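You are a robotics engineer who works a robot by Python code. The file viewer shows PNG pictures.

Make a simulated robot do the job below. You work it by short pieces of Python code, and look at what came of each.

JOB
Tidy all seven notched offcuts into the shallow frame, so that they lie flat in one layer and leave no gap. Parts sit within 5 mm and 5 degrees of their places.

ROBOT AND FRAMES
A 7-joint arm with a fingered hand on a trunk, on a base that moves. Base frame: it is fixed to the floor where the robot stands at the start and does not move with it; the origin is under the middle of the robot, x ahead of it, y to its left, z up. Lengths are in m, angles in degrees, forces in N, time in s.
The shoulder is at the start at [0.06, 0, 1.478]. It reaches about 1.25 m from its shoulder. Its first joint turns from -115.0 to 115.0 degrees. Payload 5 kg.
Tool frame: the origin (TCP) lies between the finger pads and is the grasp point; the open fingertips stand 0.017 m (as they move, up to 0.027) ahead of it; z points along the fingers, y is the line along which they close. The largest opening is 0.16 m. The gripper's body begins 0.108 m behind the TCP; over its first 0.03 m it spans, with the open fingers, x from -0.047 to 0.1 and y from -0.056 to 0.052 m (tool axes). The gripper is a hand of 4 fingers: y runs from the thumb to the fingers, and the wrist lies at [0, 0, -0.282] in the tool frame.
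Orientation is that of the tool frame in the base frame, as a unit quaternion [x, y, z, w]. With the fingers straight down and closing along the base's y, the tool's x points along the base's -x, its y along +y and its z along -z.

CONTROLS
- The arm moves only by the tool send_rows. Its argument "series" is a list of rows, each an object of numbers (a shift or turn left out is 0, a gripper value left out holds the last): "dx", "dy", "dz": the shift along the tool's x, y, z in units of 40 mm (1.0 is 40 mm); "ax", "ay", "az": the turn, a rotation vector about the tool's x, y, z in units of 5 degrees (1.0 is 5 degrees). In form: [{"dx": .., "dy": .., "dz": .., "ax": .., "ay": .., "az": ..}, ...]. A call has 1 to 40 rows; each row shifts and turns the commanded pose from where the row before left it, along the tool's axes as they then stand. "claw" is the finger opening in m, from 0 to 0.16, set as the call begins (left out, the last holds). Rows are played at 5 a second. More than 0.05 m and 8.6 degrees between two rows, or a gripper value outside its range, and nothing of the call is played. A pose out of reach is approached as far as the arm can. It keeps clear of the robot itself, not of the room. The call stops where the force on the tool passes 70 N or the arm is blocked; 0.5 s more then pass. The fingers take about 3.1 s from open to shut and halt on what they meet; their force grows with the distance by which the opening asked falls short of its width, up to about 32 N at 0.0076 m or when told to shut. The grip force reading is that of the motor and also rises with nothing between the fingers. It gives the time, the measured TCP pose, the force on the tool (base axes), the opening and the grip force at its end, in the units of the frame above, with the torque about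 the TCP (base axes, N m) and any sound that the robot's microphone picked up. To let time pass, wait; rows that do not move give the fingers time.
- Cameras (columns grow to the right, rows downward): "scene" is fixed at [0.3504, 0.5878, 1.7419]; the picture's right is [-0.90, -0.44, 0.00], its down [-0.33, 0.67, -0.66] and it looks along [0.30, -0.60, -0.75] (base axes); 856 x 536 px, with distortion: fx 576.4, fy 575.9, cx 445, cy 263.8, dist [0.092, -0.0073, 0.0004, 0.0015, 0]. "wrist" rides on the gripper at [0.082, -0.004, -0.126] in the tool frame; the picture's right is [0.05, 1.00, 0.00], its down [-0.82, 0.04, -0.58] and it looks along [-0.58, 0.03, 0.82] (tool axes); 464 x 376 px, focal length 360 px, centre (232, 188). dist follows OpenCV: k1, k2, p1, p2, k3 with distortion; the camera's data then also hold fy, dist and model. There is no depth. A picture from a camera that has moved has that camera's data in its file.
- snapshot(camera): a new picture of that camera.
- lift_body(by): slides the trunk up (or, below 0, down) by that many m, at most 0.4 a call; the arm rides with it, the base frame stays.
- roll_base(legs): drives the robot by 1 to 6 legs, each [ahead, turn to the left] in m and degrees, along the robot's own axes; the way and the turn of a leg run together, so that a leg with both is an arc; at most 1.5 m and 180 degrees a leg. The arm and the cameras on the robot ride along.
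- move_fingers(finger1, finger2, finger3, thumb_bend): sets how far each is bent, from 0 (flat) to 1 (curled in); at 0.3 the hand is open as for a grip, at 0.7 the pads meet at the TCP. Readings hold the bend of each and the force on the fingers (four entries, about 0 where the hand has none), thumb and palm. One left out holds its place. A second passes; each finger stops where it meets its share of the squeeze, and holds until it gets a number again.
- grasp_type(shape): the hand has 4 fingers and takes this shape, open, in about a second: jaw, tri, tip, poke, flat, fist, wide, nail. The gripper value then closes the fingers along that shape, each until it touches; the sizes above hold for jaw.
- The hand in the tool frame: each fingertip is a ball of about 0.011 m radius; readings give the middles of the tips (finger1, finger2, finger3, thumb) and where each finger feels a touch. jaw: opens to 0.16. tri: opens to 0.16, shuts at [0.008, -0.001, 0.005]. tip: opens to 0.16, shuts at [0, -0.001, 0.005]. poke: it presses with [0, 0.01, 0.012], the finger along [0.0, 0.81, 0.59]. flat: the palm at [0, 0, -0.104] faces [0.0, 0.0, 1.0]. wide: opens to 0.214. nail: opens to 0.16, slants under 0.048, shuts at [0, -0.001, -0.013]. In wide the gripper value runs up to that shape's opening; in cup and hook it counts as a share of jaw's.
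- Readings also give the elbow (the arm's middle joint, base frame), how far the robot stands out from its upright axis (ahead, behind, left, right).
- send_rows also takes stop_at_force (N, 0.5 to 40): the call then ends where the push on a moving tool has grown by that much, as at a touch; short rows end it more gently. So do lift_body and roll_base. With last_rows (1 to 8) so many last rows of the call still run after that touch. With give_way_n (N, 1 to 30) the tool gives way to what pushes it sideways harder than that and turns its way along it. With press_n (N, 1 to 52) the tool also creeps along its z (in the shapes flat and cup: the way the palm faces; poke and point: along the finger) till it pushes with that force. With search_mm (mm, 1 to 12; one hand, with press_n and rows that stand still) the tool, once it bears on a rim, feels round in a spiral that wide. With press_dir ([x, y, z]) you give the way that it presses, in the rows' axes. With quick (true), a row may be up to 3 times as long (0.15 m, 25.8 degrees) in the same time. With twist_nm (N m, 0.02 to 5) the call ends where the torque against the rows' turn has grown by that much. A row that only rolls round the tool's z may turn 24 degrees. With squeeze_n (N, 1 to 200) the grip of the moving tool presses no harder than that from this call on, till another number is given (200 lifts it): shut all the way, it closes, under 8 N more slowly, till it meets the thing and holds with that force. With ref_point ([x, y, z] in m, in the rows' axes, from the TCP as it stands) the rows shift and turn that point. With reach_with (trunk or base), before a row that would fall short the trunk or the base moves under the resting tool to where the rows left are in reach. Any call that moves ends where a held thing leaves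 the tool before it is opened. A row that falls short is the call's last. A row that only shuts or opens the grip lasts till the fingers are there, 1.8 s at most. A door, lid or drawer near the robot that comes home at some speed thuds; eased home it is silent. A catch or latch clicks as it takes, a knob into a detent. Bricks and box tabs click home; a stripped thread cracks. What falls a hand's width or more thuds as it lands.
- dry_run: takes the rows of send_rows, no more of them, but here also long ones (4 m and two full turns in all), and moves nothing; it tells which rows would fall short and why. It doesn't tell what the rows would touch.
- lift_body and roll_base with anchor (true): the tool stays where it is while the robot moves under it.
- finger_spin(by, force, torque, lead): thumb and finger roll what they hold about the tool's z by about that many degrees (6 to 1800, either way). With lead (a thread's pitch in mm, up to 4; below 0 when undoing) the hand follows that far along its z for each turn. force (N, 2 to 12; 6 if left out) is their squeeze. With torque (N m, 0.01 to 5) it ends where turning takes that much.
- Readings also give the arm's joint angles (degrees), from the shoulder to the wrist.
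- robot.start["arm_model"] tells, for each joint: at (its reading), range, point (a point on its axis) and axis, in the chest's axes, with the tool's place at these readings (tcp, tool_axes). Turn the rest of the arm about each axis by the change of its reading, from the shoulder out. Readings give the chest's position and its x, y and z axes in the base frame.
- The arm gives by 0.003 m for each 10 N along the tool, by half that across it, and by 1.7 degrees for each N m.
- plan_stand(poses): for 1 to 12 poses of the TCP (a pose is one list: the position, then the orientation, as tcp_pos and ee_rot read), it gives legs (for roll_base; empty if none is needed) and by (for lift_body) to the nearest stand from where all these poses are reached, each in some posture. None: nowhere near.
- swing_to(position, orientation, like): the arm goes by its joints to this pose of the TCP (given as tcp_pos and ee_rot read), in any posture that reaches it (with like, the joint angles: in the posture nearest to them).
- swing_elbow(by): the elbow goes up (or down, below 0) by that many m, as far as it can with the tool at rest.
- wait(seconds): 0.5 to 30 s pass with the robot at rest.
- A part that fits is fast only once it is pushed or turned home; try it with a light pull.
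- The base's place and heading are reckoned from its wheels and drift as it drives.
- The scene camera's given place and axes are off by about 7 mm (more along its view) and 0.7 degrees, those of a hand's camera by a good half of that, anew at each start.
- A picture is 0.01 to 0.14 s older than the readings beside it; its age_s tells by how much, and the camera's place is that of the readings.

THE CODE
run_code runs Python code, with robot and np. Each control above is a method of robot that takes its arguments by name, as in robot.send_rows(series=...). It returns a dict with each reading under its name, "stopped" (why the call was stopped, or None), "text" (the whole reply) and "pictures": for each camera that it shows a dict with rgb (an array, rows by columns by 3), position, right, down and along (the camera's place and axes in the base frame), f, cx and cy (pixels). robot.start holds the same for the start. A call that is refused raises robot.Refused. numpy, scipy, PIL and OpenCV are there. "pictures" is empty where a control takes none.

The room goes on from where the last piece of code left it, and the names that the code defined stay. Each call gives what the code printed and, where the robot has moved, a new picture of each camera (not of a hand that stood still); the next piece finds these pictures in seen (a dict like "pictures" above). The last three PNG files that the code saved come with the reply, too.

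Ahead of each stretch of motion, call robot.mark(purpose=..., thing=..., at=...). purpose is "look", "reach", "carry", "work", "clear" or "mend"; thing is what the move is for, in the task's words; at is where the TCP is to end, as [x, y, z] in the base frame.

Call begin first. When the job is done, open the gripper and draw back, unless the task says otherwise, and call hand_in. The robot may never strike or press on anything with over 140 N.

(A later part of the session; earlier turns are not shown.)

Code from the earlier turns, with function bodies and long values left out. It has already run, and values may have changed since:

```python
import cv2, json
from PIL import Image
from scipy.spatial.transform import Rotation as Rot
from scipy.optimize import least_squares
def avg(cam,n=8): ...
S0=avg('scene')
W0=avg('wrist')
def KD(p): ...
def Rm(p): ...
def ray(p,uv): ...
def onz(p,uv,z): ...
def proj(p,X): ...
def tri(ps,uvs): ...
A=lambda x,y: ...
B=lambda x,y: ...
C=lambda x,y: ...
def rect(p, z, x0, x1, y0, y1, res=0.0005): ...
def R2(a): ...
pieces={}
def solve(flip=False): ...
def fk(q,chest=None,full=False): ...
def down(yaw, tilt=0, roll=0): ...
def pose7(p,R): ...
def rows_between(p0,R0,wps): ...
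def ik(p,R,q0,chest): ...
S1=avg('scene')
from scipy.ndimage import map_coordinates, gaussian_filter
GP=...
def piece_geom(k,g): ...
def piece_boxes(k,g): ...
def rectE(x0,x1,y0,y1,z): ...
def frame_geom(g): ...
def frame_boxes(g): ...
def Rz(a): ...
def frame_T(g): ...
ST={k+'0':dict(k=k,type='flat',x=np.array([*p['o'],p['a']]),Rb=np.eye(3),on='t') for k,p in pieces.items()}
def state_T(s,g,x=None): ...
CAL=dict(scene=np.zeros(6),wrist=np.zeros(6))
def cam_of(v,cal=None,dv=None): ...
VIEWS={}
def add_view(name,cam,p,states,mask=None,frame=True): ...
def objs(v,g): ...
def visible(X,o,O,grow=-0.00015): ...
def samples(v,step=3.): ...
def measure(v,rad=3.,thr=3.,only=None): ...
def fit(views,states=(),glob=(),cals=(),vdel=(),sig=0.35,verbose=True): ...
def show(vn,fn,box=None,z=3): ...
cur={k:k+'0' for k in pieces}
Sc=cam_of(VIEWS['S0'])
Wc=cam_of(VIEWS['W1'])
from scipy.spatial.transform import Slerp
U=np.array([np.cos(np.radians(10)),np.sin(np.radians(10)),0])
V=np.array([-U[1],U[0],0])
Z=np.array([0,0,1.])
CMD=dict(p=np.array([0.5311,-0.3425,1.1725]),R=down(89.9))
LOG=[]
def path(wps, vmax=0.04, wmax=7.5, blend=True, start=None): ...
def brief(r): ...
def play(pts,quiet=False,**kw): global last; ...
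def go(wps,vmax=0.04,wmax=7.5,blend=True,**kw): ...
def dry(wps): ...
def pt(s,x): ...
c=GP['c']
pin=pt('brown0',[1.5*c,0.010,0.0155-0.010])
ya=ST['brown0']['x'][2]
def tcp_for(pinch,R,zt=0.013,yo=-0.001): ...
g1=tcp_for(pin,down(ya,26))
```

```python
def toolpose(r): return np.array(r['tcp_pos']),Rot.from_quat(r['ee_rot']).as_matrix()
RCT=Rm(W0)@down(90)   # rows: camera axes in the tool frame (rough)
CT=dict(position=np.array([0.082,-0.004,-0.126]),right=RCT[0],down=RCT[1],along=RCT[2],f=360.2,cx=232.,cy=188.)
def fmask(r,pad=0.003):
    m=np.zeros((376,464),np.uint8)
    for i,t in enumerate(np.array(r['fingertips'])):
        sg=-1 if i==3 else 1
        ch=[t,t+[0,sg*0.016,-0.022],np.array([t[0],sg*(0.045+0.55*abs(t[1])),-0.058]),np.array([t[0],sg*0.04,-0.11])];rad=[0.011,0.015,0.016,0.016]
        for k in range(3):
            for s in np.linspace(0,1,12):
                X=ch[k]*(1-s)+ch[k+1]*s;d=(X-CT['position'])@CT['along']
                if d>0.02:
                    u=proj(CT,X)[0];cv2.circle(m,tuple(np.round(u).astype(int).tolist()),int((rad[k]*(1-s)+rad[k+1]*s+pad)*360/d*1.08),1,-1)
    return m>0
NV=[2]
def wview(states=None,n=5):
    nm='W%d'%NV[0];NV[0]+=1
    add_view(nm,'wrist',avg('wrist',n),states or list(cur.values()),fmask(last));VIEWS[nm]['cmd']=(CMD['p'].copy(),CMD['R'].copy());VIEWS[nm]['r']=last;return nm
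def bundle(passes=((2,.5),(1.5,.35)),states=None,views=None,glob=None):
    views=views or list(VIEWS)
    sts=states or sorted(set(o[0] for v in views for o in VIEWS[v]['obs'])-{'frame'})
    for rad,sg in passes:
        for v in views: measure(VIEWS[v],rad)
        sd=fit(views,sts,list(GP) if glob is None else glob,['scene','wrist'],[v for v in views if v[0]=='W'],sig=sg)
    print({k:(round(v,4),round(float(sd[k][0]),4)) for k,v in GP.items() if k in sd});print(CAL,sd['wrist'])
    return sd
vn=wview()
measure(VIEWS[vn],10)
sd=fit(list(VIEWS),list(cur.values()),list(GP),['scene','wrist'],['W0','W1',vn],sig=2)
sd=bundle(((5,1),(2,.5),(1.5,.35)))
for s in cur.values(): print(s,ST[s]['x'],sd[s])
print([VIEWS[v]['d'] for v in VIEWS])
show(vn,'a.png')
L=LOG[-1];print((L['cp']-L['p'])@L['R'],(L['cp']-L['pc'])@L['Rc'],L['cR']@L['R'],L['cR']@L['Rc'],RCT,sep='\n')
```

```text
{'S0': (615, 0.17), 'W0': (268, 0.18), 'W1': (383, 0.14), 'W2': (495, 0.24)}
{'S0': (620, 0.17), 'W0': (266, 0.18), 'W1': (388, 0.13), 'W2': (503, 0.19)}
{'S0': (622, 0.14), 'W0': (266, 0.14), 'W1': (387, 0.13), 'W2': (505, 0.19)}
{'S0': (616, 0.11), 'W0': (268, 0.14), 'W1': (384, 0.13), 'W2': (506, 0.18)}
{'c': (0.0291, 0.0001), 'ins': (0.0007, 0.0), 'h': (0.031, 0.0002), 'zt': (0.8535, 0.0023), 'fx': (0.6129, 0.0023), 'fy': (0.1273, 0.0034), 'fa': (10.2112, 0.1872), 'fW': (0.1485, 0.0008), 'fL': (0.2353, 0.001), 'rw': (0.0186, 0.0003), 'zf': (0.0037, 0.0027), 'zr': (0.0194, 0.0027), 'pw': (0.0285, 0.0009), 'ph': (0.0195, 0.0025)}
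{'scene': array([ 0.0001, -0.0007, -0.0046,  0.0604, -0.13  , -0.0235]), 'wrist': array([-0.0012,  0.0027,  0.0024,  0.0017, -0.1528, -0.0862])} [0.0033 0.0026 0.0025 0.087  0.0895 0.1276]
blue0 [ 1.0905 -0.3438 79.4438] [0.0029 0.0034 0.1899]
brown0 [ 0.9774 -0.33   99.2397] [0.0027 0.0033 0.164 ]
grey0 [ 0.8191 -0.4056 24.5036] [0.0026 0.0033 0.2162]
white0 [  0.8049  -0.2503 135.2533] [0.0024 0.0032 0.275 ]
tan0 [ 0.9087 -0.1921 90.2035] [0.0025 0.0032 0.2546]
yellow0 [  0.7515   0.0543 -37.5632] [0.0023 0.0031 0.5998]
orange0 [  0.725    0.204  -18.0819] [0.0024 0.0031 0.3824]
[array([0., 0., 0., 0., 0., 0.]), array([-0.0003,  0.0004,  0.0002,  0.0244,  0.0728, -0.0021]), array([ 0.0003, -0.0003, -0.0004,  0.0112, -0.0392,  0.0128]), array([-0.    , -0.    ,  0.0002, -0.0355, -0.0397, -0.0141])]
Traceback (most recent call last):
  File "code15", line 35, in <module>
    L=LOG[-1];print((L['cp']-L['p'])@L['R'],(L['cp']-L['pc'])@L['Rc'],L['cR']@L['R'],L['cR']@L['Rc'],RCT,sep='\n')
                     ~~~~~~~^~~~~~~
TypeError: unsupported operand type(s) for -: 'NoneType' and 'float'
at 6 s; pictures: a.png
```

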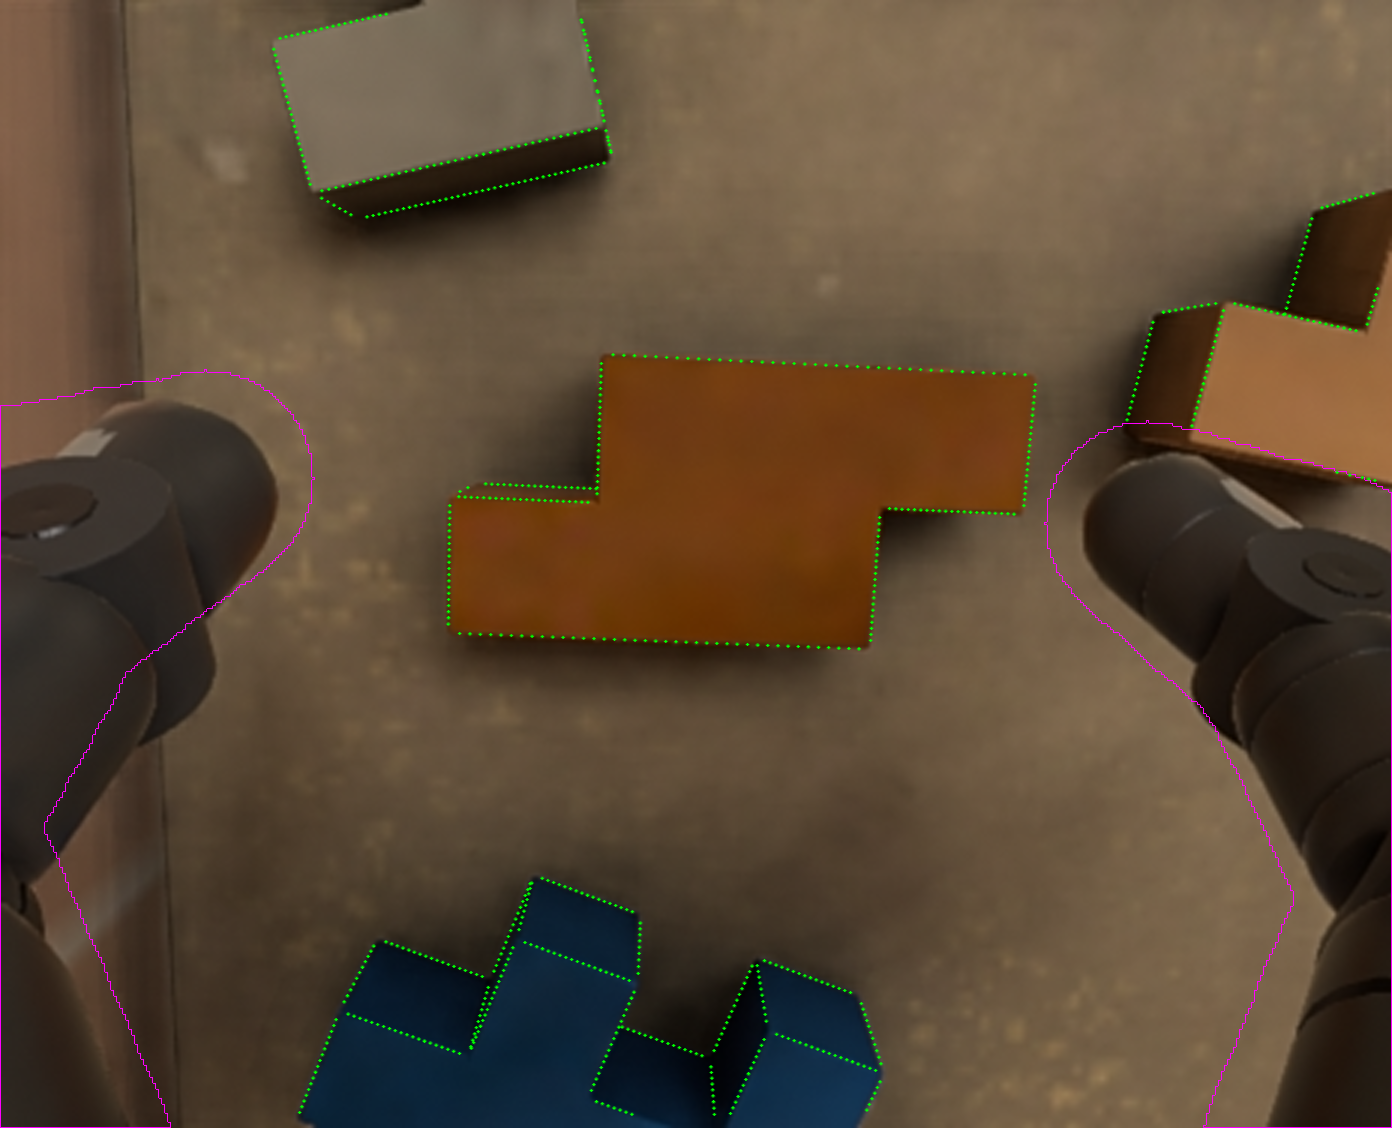

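```python
VIEWS['W0']['r']=robot.start
for vn in ['W0','W2']:
    v=VIEWS[vn];p,R=toolpose(v['r'])
    print((v['p']['position']-p)@R,v['R0']@R,sep='\n')
v=VIEWS['W2'];print((v['p']['position']-v['cmd'][0])@v['cmd'][1],v['R0']@v['cmd'][1])
p,R=fk(last['joint angles'],(np.array(last['chest position']),np.array(last['chest axes']).T));print(p,(v['p']['position']-p)@R,v['R0']@R)
def tipfit(v,i,rad,arc,ct):
    t=np.array(v['r']['fingertips'][i]);o=ct['position'];Rr=Rm(ct)
    for it,rr in enumerate([12,5,3]):
        d=t-o;D=np.linalg.norm(d);d/=D;e1=Rr[0]-d*(Rr[0]@d);e1/=np.linalg.norm(e1);e2=np.cross(d,e1)
        an=np.radians(np.linspace(*arc,40));al=np.arcsin(rad/D)
        dirs=d*np.cos(al)+np.sin(al)*(np.outer(np.cos(an),e1)+np.outer(np.sin(an),e2))
        u=proj(ct,o+dirs);n=u-proj(ct,t);n/=np.linalg.norm(n,axis=1)[:,None];ts=np.arange(-rr,rr,.25)
        q=u[:,None]+ts[None,:,None]*n[:,None]
        pr=map_coordinates(v['im'][...,0],[q[...,1],q[...,0]],order=1);gr=gaussian_filter(pr[:,4:]-pr[:,:-4],(0,1.5))
        e=u+ts[2:-2][gr.argmax(1)][:,None]*n;ry=ray(ct,e)
        f=lambda x:(np.linalg.norm(np.cross(ry,t+x[0]*e1+x[1]*e2-o),axis=1)-x[2])*1000
        r=least_squares(f,[0,0,rad],loss='cauchy',f_scale=.2,x_scale=.001);t=t+r.x[0]*e1+r.x[1]*e2;rad=r.x[2]
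    return t-v['r']['fingertips'][i],rad,np.median(np.abs(r.fun))
ct=dict(CT);Rc_=v['R0']@toolpose(last)[1];ct['right'],ct['down'],ct['along']=Rc_
print(tipfit(v,1,0.011,(140,290),ct),tipfit(v,3,0.013,(-100,40),ct))
```

```text
[ 0.0819 -0.0059 -0.1264]
[[ 0.0536  0.9986 -0.0011]
 [-0.8149  0.0431 -0.578 ]
 [-0.5772  0.0319  0.816 ]]
[ 0.0823 -0.0069 -0.1251]
[[ 0.0511  0.9987  0.0001]
 [-0.8158  0.0418 -0.5769]
 [-0.5761  0.0294  0.8168]]
[ 0.0818 -0.0059 -0.1252] [[ 0.0558  0.9984 -0.0035]
 [-0.8174  0.0437 -0.5744]
 [-0.5734  0.0349  0.8186]]
[ 0.9343 -0.2845  0.9546] [ 0.0817 -0.0077 -0.1243] [[ 0.049   0.9988 -0.0005]
 [-0.8159  0.0397 -0.5768]
 [-0.5761  0.0286  0.8169]]
(array([-0.0007,  0.0015, -0.0013]), np.float64(0.010484286002843998), np.float64(0.11585620608303357)) (array([-0.0014, -0.0038, -0.0028]), np.float64(0.0130891408048561), np.float64(0.05068315359492946))
at 6 s; pictures: none, as the robot has not moved
```

```python
c=GP['c'];ya=ST['brown0']['x'][2]
pin=pt('brown0',[1.5*c,0.011,0.0155-0.010])+0.002*V-0.002*U
g1=tcp_for(pin,down(ya,26),zt=0.005)
r=go([(g1+0.04*Z,(ya,26)),(g1,(ya,26))],vmax=0.025)
vn=wview();show(vn,'a.png')
```

```text
err mm [-0.1  1.5  0.7] deg [0.15 0.22 0.14]
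{'stopped': None, 'time': 7.5, 'tcp_pos': [0.9591, -0.2842, 0.8797], 'ft_force': [1.2, 0.1, -0.5], 'ft_torque': [0.01, 0.02, 0.01], 'grip_width': 0.1118, 'grip_force': 0.1, 'joint angles': [26.5, 86.4, 14.9, 57.7, -31.5, 64.1, -100.8], 'elbow': [0.7675, -0.214, 1.4672], 'finger forces': [0.1, 0.0, 0.0, 0.1, 0.1, 0.0], 'fingertips': [[0.0296, 0.123, -0.013], [-0.0005, 0.0659, 0.006], [-0.0299, 0.1236, -0.0129], [0.001, -0.0685, 0.0044]], 'chest position': [0.2528, -0.0006, 1.4784]}
["joints allow a turn about the tool's z of: [310.0, -80.0]"]
at 7 s; pictures: scene, wrist, a.png
```

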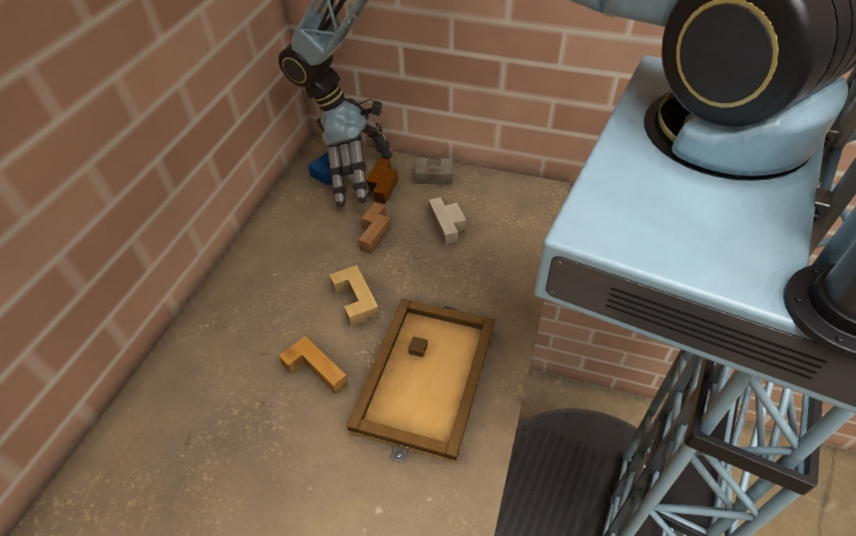

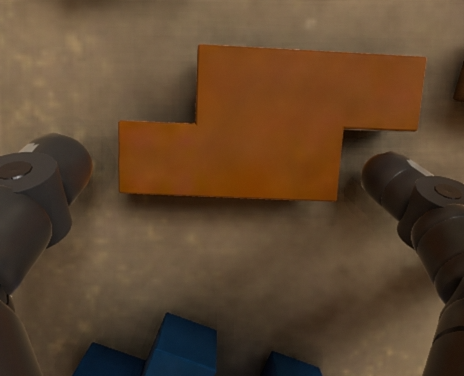

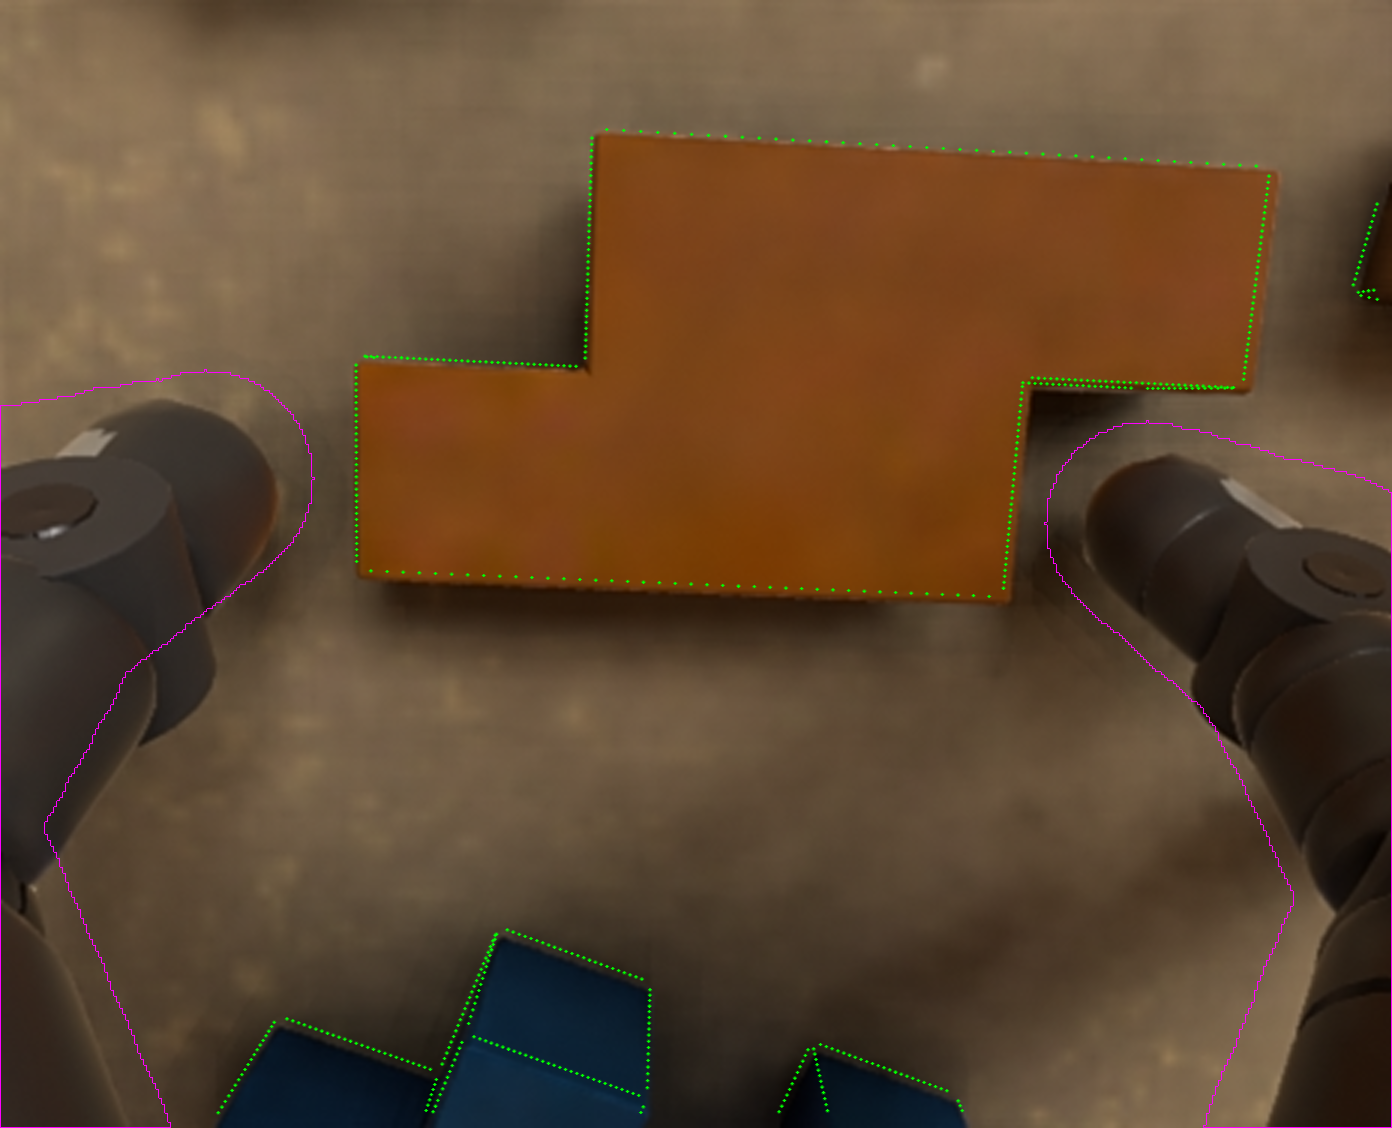

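```python
measure(VIEWS[vn],5);sd=bundle(((4,1),(1.5,.35)))
def hold(n=1,**kw): return play([(CMD['p'],CMD['R'])]*n,**kw)
r=hold(1,claw=0.0,squeeze_n=25)
print(r['text'])
```

```text
{'S0': (621, 0.17), 'W0': (264, 0.18), 'W1': (384, 0.12), 'W2': (508, 0.2), 'W3': (333, 0.25)}
{'S0': (617, 0.12), 'W0': (269, 0.15), 'W1': (385, 0.12), 'W2': (502, 0.18), 'W3': (327, 0.24)}
{'c': (0.0291, 0.0001), 'ins': (0.0007, 0.0), 'h': (0.031, 0.0002), 'zt': (0.8531, 0.0022), 'fx': (0.6133, 0.0023), 'fy': (0.1278, 0.0034), 'fa': (10.223, 0.1796), 'fW': (0.1485, 0.0008), 'fL': (0.2353, 0.001), 'rw': (0.0186, 0.0003), 'zf': (0.0037, 0.0027), 'zr': (0.0194, 0.0027), 'pw': (0.0285, 0.0009), 'ph': (0.0194, 0.0025)}
{'scene': array([-0.0001, -0.0008, -0.0045,  0.0944, -0.1074, -0.0173]), 'wrist': array([-0.0008,  0.0025,  0.0037,  0.0454, -0.1941, -0.0717])} [0.0033 0.0026 0.0024 0.0789 0.074  0.12  ]
err mm [0.1 1.4 0.4] deg [0.16 0.11 0.14]
{'stopped': None, 'time': 9.4, 'tcp_pos': [0.9593, -0.2843, 0.8794], 'ft_force': [0.3, 0.1, -0.2], 'ft_torque': [-0.07, -0.01, -0.02], 'grip_width': 0.0799, 'grip_force': 24.9, 'joint angles': [26.5, 86.4, 14.9, 57.7, -31.6, 63.9, -100.8], 'elbow': [0.7675, -0.214, 1.4672], 'finger forces': [0.0, 14.8, 0.0, 0.1, 14.6, 0.0], 'fingertips': [[0.0305, 0.1168, -0.0079], [-0.0001, 0.0471, 0.006], [-0.0297, 0.1166, -0.0083], [0.0005, -0.0576, 0.0036]], 'chest position': [0.2529, -0.0006, 1.4783]}
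['mean force: [-0.02, 0.22, -0.12]', 'touch: [-, [0.0, 0.0395, 0.0053], -, [-0.0007, -0.047, 0.0043]]', "joints allow a turn about the tool's z of: [310.0, -80.0]"]
time: 9.4
tcp_pos: [0.9593, -0.2843, 0.8794]
ee_rot: [-0.08, 0.971, -0.017, -0.225]
ft_force: [0.3, 0.1, -0.2]
mean force: [-0.02, 0.22, -0.12]
ft_torque: [-0.07, -0.01, -0.02]
grip_width: 0.0799
grip_force: 24.9
shape: tip
bend: [0.07, 0.52, 0.07, 0.48]
finger forces: [0.0, 14.8, 0.0, 0.1, 14.6, 0.0]
fingertips: [[0.0305, 0.1168, -0.0079], [-0.0001, 0.0471, 0.006], [-0.0297, 0.1166, -0.0083], [0.0005, -0.0576, 0.0036]]
touch: [-, [0.0, 0.0395, 0.0053], -, [-0.0007, -0.047, 0.0043]]
joint angles: [26.5, 86.4, 14.9, 57.7, -31.6, 63.9, -100.8]
elbow: [0.7675, -0.214, 1.4672]
joints allow a turn about the tool's z of: [310.0, -80.0]
trunk travel left (down, up): [-0.833, 0.157]
robot x, y, heading: [0.2524, -0.0005, 0.1]
stands out: [0.882, 0.31, 0.35, 0.377]
chest position: [0.2529, -0.0006, 1.4783]
chest axes: [[1.0, 0.0022, -0.0001], [-0.0022, 1.0, 0.0001], [0.0001, -0.0001, 1.0]]
at 9 s; pictures: scene, wrist
```

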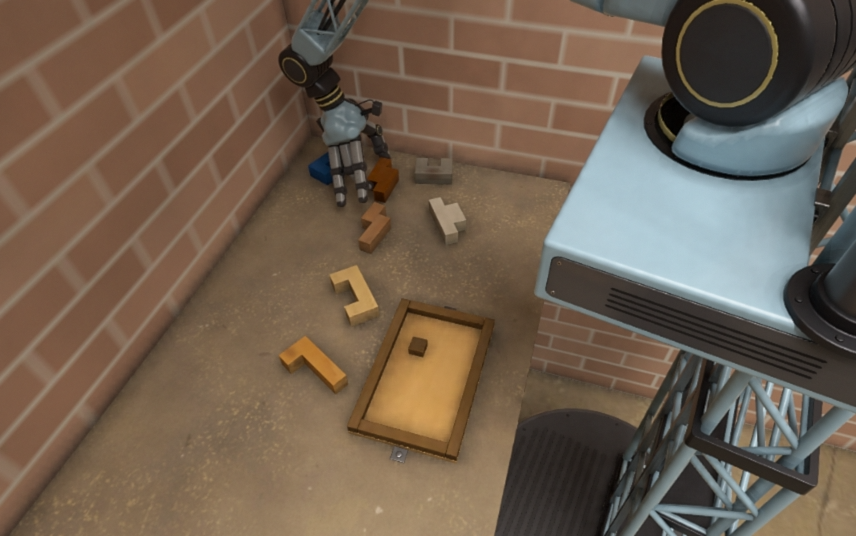

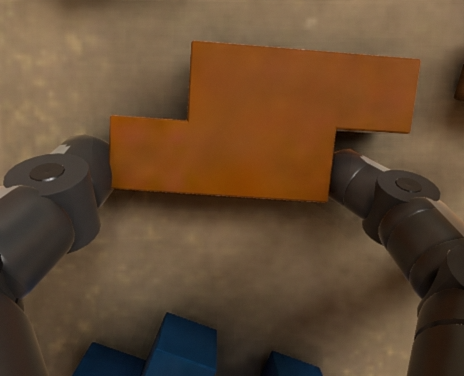

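```python
def hom(R,t): T=np.eye(4);T[:3,:3]=R;T[:3,3]=t;return T
def camT(vn): p=cam_of(VIEWS[vn]);return hom(Rm(p).T,p['position'])
NS={k:0 for k in pieces}
def new_free(k,T):
    NS[k]+=1;nm=k+str(NS[k]);piv=np.r_[(np.mean(pieces[k]['cells'],0)+.5)*GP['c'],0]
    ST[nm]=dict(k=k,type='free',Rb=T[:3,:3].copy(),piv=piv,x=np.r_[T[:3,:3]@piv+T[:3,3],0,0,0],sg=np.array([.01]*3+[8]*3));cur[k]=nm;return nm
def new_flat(k,T,on='t'):
    NS[k]+=1;nm=k+str(NS[k]);R=T[:3,:3];i=np.abs(R[2]).argmax();zz=np.zeros(3);zz[i]=np.sign(R[2,i]);j=0 if i!=0 else 1
    xx=np.eye(3)[j];Rb=np.array([xx,np.cross(zz,xx),zz]);a=np.degrees(np.arctan2(R[1,j],R[0,j]))
    piv=np.r_[(np.mean(pieces[k]['cells'],0)+.5)*GP['c'],0];o=R@piv+T[:3,3]-Rz(a)@Rb@piv
    ST[nm]=dict(k=k,type='flat',Rb=Rb,x=np.array([o[0],o[1],a]),on=on);cur[k]=nm;return nm
def sT(s): return hom(*state_T(ST[s],GP))
def track(vn,states,passes=((10,3),(6,1.5),(3,.7),(1.5,.35))):
    for rad,sg in passes:
        measure(VIEWS[vn],rad);sd=fit([vn],states,vdel=[vn] if vn[0]=='W' else [],sig=sg,verbose=rad==passes[-1][0])
    return sd
new_flat('brown',sT('brown0'));vn=wview();VIEWS[vn]['d']=VIEWS['W3']['d'].copy();track(vn,[cur['brown']]);print(ST['brown0']['x'],ST[cur['brown']]['x'])
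REL=np.linalg.inv(camT(vn))@sT(cur['brown'])
Tt=np.linalg.inv(hom(*toolpose(last)[::-1]))@sT(cur['brown']);print(Tt, (Tt@[GP['ins'],.011,.005,1]),(Tt@[3*GP['c']-GP['ins'],.011,.005,1]))
sp=0.958*U-0.05*V+[0,0,0.853+0.046]
s1=tcp_for(sp,down(10,-64),zt=0.005,yo=-0.004)
wps=[(g1+0.075*Z-0.01*U,(ya,26)),(s1+0.09*Z-0.01*U-0.12*V,(30,-45)),(s1+0.025*Z,(10,-64))]
dry(wps+[(s1,(10,-64)),(s1,(10,0)),(s1,(10,75))])
```

```text
{'W4': (285, 0.19)}
[ 0.9778 -0.3291 99.2596] [ 0.9767 -0.3328 97.9426]
[[-0.0238  0.8979  0.4396 -0.013 ]
 [ 0.9997  0.0251  0.003  -0.0507]
 [-0.0083  0.4395 -0.8982  0.0055]
 [ 0.      0.      0.      1.    ]] [-0.0009 -0.0498  0.0058  1.    ] [-0.003   0.0362  0.0051  1.    ]
every row is in reach
at 9 s; pictures: scene, wrist
```

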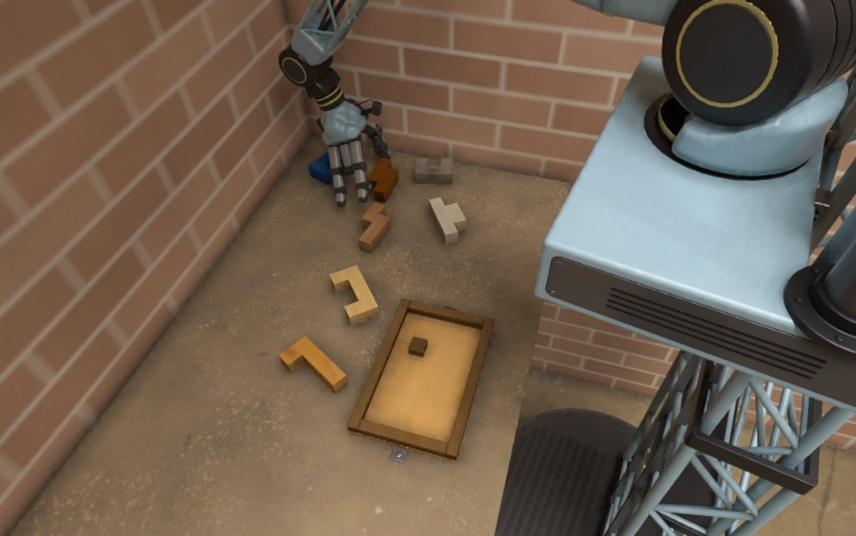

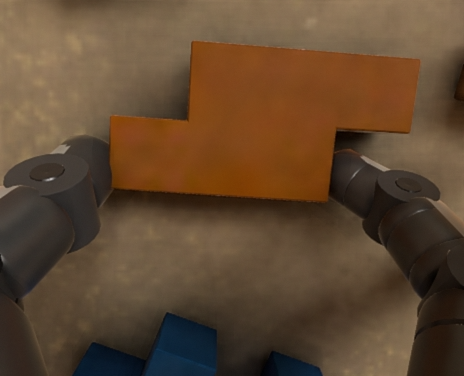

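```python
robot.mark(purpose='carry',thing='brown notched offcut (first quarter turn, onto its edge)',at=s1.tolist())
r=go(wps,vmax=0.035,wmax=7)
def held_view(k,n=5):
    global REL
    vn=wview(n=n);nm=new_free(k,camT(vn)@REL);VIEWS[vn]['states']=list(cur.values());sd=track(vn,[nm]);R0=REL
    REL=np.linalg.inv(camT(vn))@sT(nm);D=np.linalg.inv(R0)@REL
    print(nm,'slip in piece axes deg',np.degrees(Rot.from_matrix(D[:3,:3]).as_rotvec()).round(2),'mm',((D@np.r_[ST[nm]['piv'],1])[:3]-ST[nm]['piv']).round(4)*1000,'sd',sd[nm],'dv',VIEWS[vn]['d'])
    return vn
vn=held_view('brown');show(vn,'a.png');print(sT(cur['brown']))
```

```text
err mm [-1.4  1.1 -0.8] deg [-0.01  0.24  0.19]
{'stopped': None, 'time': 15.1, 'tcp_pos': [0.9539, 0.1233, 0.9254], 'ft_force': [0.6, -0.5, 0.0], 'ft_torque': [-0.04, 0.0, -0.02], 'grip_width': 0.0787, 'grip_force': 24.8, 'joint angles': [-60.7, 98.5, -45.7, 73.4, -0.8, 55.1, 37.6], 'elbow': [0.5813, 0.4113, 1.3734], 'finger forces': [0.0, 24.5, 0.0, 0.0, 24.5, 0.0], 'fingertips': [[0.03, 0.0983, 0.0048], [-0.0001, 0.0471, 0.006], [-0.029, 0.0976, 0.0037], [0.0005, -0.0564, 0.0043]], 'chest position': [0.2538, -0.0008, 1.4748]}
['touch: [-, [-0.0003, 0.0399, 0.0063], -, [0.0002, -0.0462, 0.0042]]', "joints allow a turn about the tool's z of: [0.0, -240.0]"]
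{'W5': (286, 0.17)}
brown2 slip in piece axes deg [ 0.02 -0.24  0.14] mm [ 0.1  0.3 -0. ] sd [0.0003 0.0006 0.0002 0.571  0.1295 0.2442] dv [ 0.0009 -0.0007  0.0001  0.0461 -0.0614 -0.0236]
[[ 0.9837  0.0197 -0.1786  0.9098]
 [ 0.1785  0.0039  0.9839  0.1035]
 [ 0.0201 -0.9998  0.0003  0.9341]
 [ 0.      0.      0.      1.    ]]
at 15 s; pictures: scene, wrist, a.png
```

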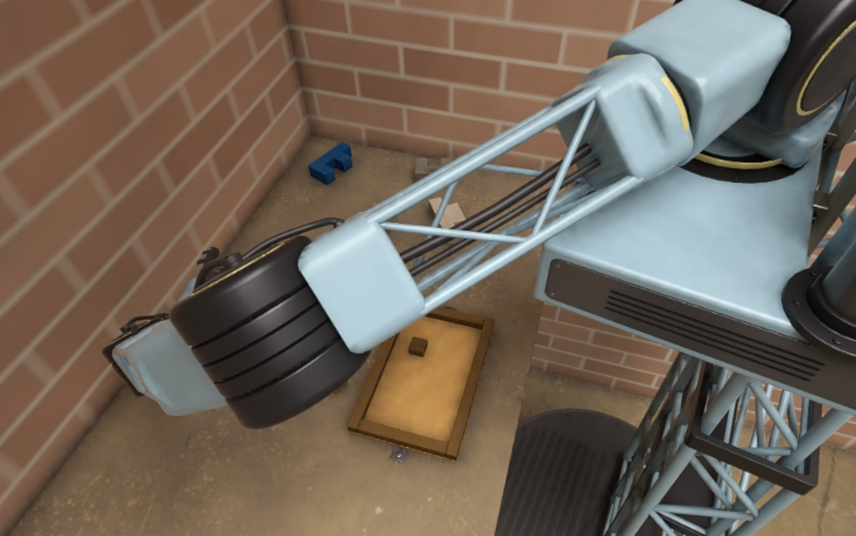

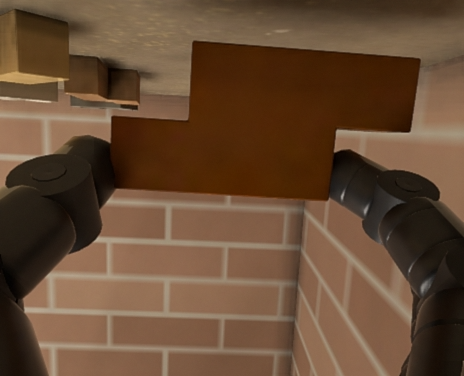

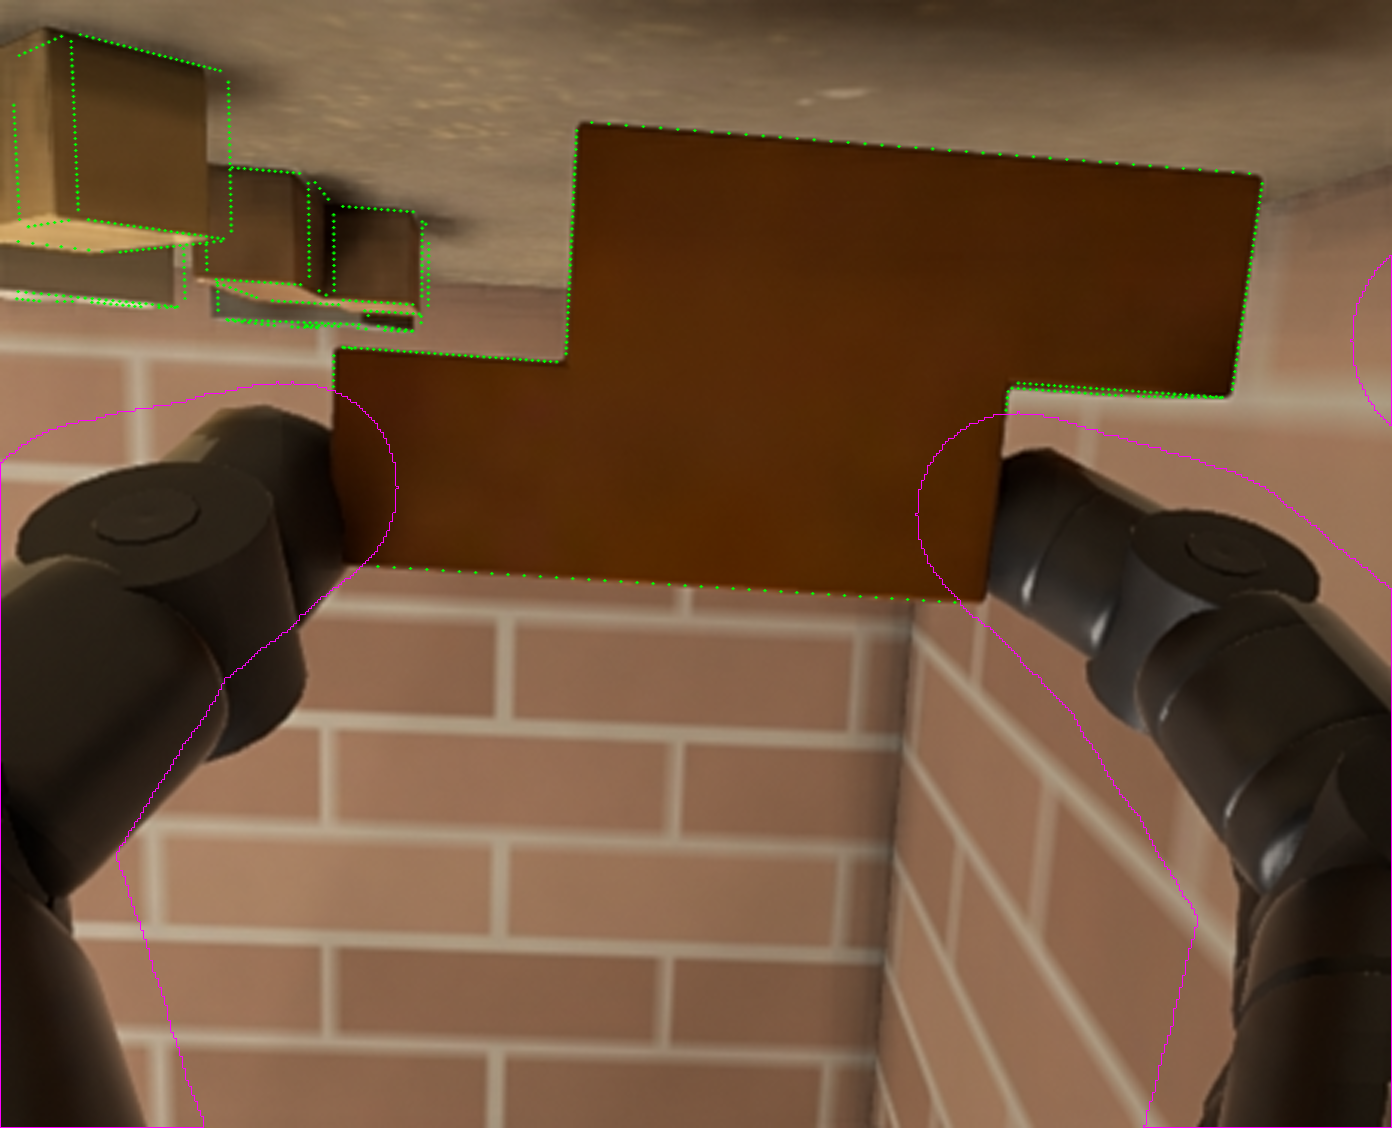

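```python
def fmask(r,pad=0.0015):
    m=np.zeros((376,464),np.uint8)
    for i,t in enumerate(np.array(r['fingertips'])):
        sg=-1 if i==3 else 1;e=0.002 if i==3 else 0
        t=t+[0,sg*0.002-0.001,-0.002]
        ch=[t,t+[0,sg*0.007,-0.024],np.array([t[0],sg*(0.03+0.6*abs(t[1])),-0.058]),np.array([t[0],sg*0.04,-0.11])];rad=[0.011+e,0.016+e,0.018+e,0.018]
        for k in range(3):
            for s in np.linspace(0,1,12):
                X=ch[k]*(1-s)+ch[k+1]*s;d=(X-CT['position'])@CT['along']
                if d>0.02:
                    u=proj(CT,X)[0];cv2.circle(m,tuple(np.round(u).astype(int).tolist()),int((rad[k]*(1-s)+rad[k+1]*s+pad)*360/d*1.05),1,-1)
    return m>0
VIEWS[vn]['mask']=fmask(last)
CAL['wrist'][0]+=0.003
for v in ['W0','W1','W2','W3','W4','W5']: VIEWS[v]['d'][0]-=0.003
VIEWS[vn]['d']=np.array([0,0,0,0,0,0.]);ST[cur['brown']]['x'][:3]=(camT(vn)@REL@np.r_[ST[cur['brown']]['piv'],1])[:3]
measure(VIEWS[vn],8)
sd=fit(list(VIEWS),list(ST),list(GP),['scene','wrist'],[v for v in VIEWS if v[0]=='W'],sig=2)
sd=bundle(((5,1),(2.5,.5),(1.5,.35)))
print([VIEWS[v]['d'] for v in VIEWS])
REL=np.linalg.inv(camT(vn))@sT(cur['brown'])
Tt=np.linalg.inv(hom(*toolpose(last)[::-1]))@sT(cur['brown']);print((Tt@[GP['ins'],.011,.005,1]),(Tt@[3*GP['c']-GP['ins'],.011,.005,1]))
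show(vn,'a.png');T=sT(cur['brown']);print(T);print((piece_geom('brown',GP).reshape(-1,3)@T[:3,:3].T+T[:3,3])[:,2].min()-GP['zt'])
```

```text
{'S0': (617, 0.17), 'W0': (269, 0.2), 'W1': (385, 0.14), 'W2': (502, 0.19), 'W3': (327, 0.27), 'W4': (285, 0.27), 'W5': (338, 0.22)}
{'S0': (618, 0.17), 'W0': (266, 0.18), 'W1': (387, 0.14), 'W2': (504, 0.19), 'W3': (328, 0.27), 'W4': (286, 0.26), 'W5': (345, 0.21)}
{'S0': (611, 0.15), 'W0': (262, 0.16), 'W1': (388, 0.13), 'W2': (505, 0.19), 'W3': (326, 0.24), 'W4': (282, 0.22), 'W5': (343, 0.18)}
{'S0': (617, 0.12), 'W0': (268, 0.15), 'W1': (384, 0.13), 'W2': (504, 0.18), 'W3': (328, 0.23), 'W4': (285, 0.19), 'W5': (344, 0.16)}
{'c': (0.0291, 0.0001), 'ins': (0.0007, 0.0), 'h': (0.0312, 0.0001), 'zt': (0.8529, 0.0016), 'fx': (0.6124, 0.0014), 'fy': (0.1304, 0.0025), 'fa': (10.2188, 0.1379), 'fW': (0.1485, 0.0008), 'fL': (0.2351, 0.0009), 'rw': (0.0186, 0.0003), 'zf': (0.0037, 0.0027), 'zr': (0.0194, 0.0027), 'pw': (0.0285, 0.0009), 'ph': (0.0195, 0.0025)}
{'scene': array([-0.    ,  0.0006, -0.0057,  0.1405, -0.0878, -0.0316]), 'wrist': array([ 0.0025,  0.0016,  0.0041,  0.0674, -0.2173, -0.0652])} [0.0015 0.0019 0.0015 0.0548 0.0619 0.0781]
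[array([0., 0., 0., 0., 0., 0.]), array([-0.0004,  0.0005,  0.0003,  0.0229,  0.0988, -0.0042]), array([ 0.0003, -0.0003, -0.0005,  0.0047, -0.0266,  0.0167]), array([ 0.0003,  0.0006, -0.0005, -0.0273, -0.0375, -0.0221]), array([-0.0001, -0.0003,  0.0005, -0.0031, -0.0165, -0.0011]), array([-0.0001, -0.0003,  0.0002, -0.0329, -0.028 ,  0.0126]), array([-0.    , -0.0001,  0.0001,  0.0384,  0.0011, -0.0045])]
[-0.0005 -0.0438  0.0075  1.    ] [-0.0023  0.0421  0.0065  1.    ]
[[ 0.9839  0.0197 -0.1777  0.912 ]
 [ 0.1777  0.0012  0.9841  0.1037]
 [ 0.0196 -0.9998 -0.0024  0.9338]
 [ 0.      0.      0.      1.    ]]
0.023943471588073972
at 15 s; pictures: a.png
```

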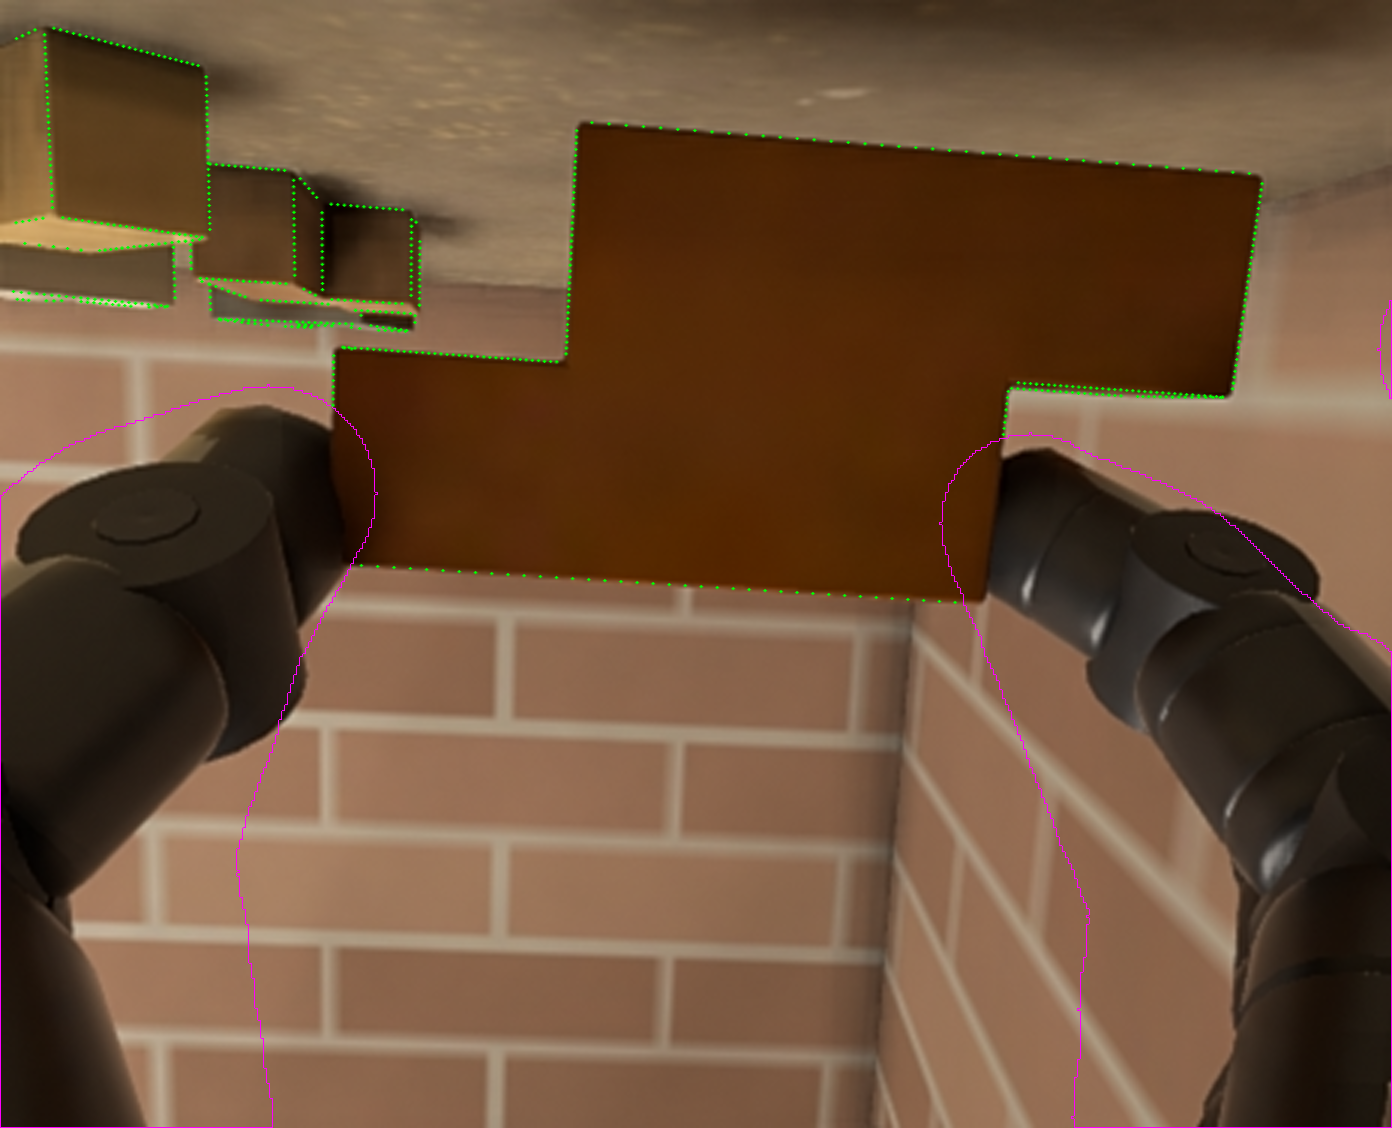

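```python
def tool_for(Tnow,Tgoal):
    M=Tgoal@np.linalg.inv(Tnow)@hom(CMD['R'],CMD['p']);return M[:3,3],M[:3,:3]
T=sT(cur['brown']);nm=new_flat('brown',T);Tg=sT(nm);print(Tg)
p,R=tool_for(T,Tg)
r=play(path([(p+0.008*Z,R),(p,R)],vmax=0.012)+[(p,R)]*2)
```

```text
[[ 0.9841  0.     -0.1777  0.9126]
 [ 0.1777  0.      0.9841  0.1037]
 [ 0.     -1.      0.      0.9104]
 [ 0.      0.      0.      1.    ]]
err mm [-2.1  0.7  0.8] deg [0.06 0.31 0.11]
{'stopped': None, 'time': 16.4, 'tcp_pos': [0.9536, 0.123, 0.9027], 'ft_force': [0.2, -0.6, -0.3], 'ft_torque': [0.03, 0.01, 0.02], 'grip_width': 0.0787, 'grip_force': 25.0, 'joint angles': [-58.0, 99.6, -42.6, 69.8, -4.5, 56.6, 39.8], 'elbow': [0.5969, 0.3992, 1.3604], 'finger forces': [0.0, 24.6, 0.1, 0.0, 24.4, 0.0], 'fingertips': [[0.03, 0.0983, 0.0048], [-0.0001, 0.0471, 0.006], [-0.029, 0.0976, 0.0037], [0.0005, -0.0564, 0.0043]], 'chest position': [0.2531, -0.0004, 1.4771]}
['mean force: [-0.13, 0.37, -0.56]', 'touch: [-, [-0.0002, 0.0393, 0.0061], -, [0.0005, -0.0464, 0.004]]', "joints allow a turn about the tool's z of: [0.0, -240.0]"]
at 16 s; pictures: scene, wrist
```

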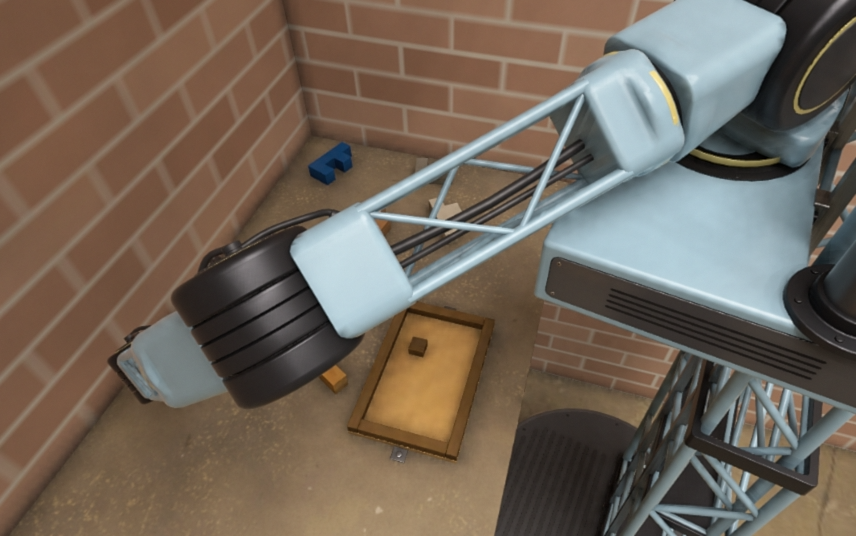

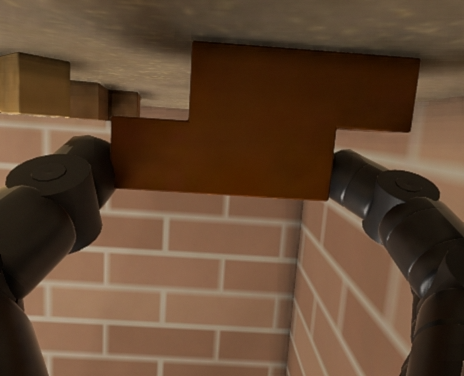

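```python
def corners(s): T=sT(s);return piece_geom(ST[s]['k'],GP).reshape(-1,3)@T[:3,:3].T+T[:3,3]
vn=held_view('brown');print(sT(cur['brown']),corners(cur['brown'])[:,2].min()-GP['zt']);show(vn,'a.png')
```

```text
{'W6': (261, 0.13)}
brown4 slip in piece axes deg [-0.23  0.01  0.02] mm [-0. -0.  0.] sd [0.0002 0.0006 0.0002 0.5758 0.1306 0.2449] dv [ 0.0006  0.0002 -0.      0.042  -0.0303 -0.002 ]
[[ 0.9842 -0.0021 -0.1771  0.9129]
 [ 0.177  -0.0043  0.9842  0.1043]
 [-0.0029 -1.     -0.0039  0.9117]
 [ 0.      0.      0.      1.    ]] 0.0008836896958800411
at 16 s; pictures: a.png
```

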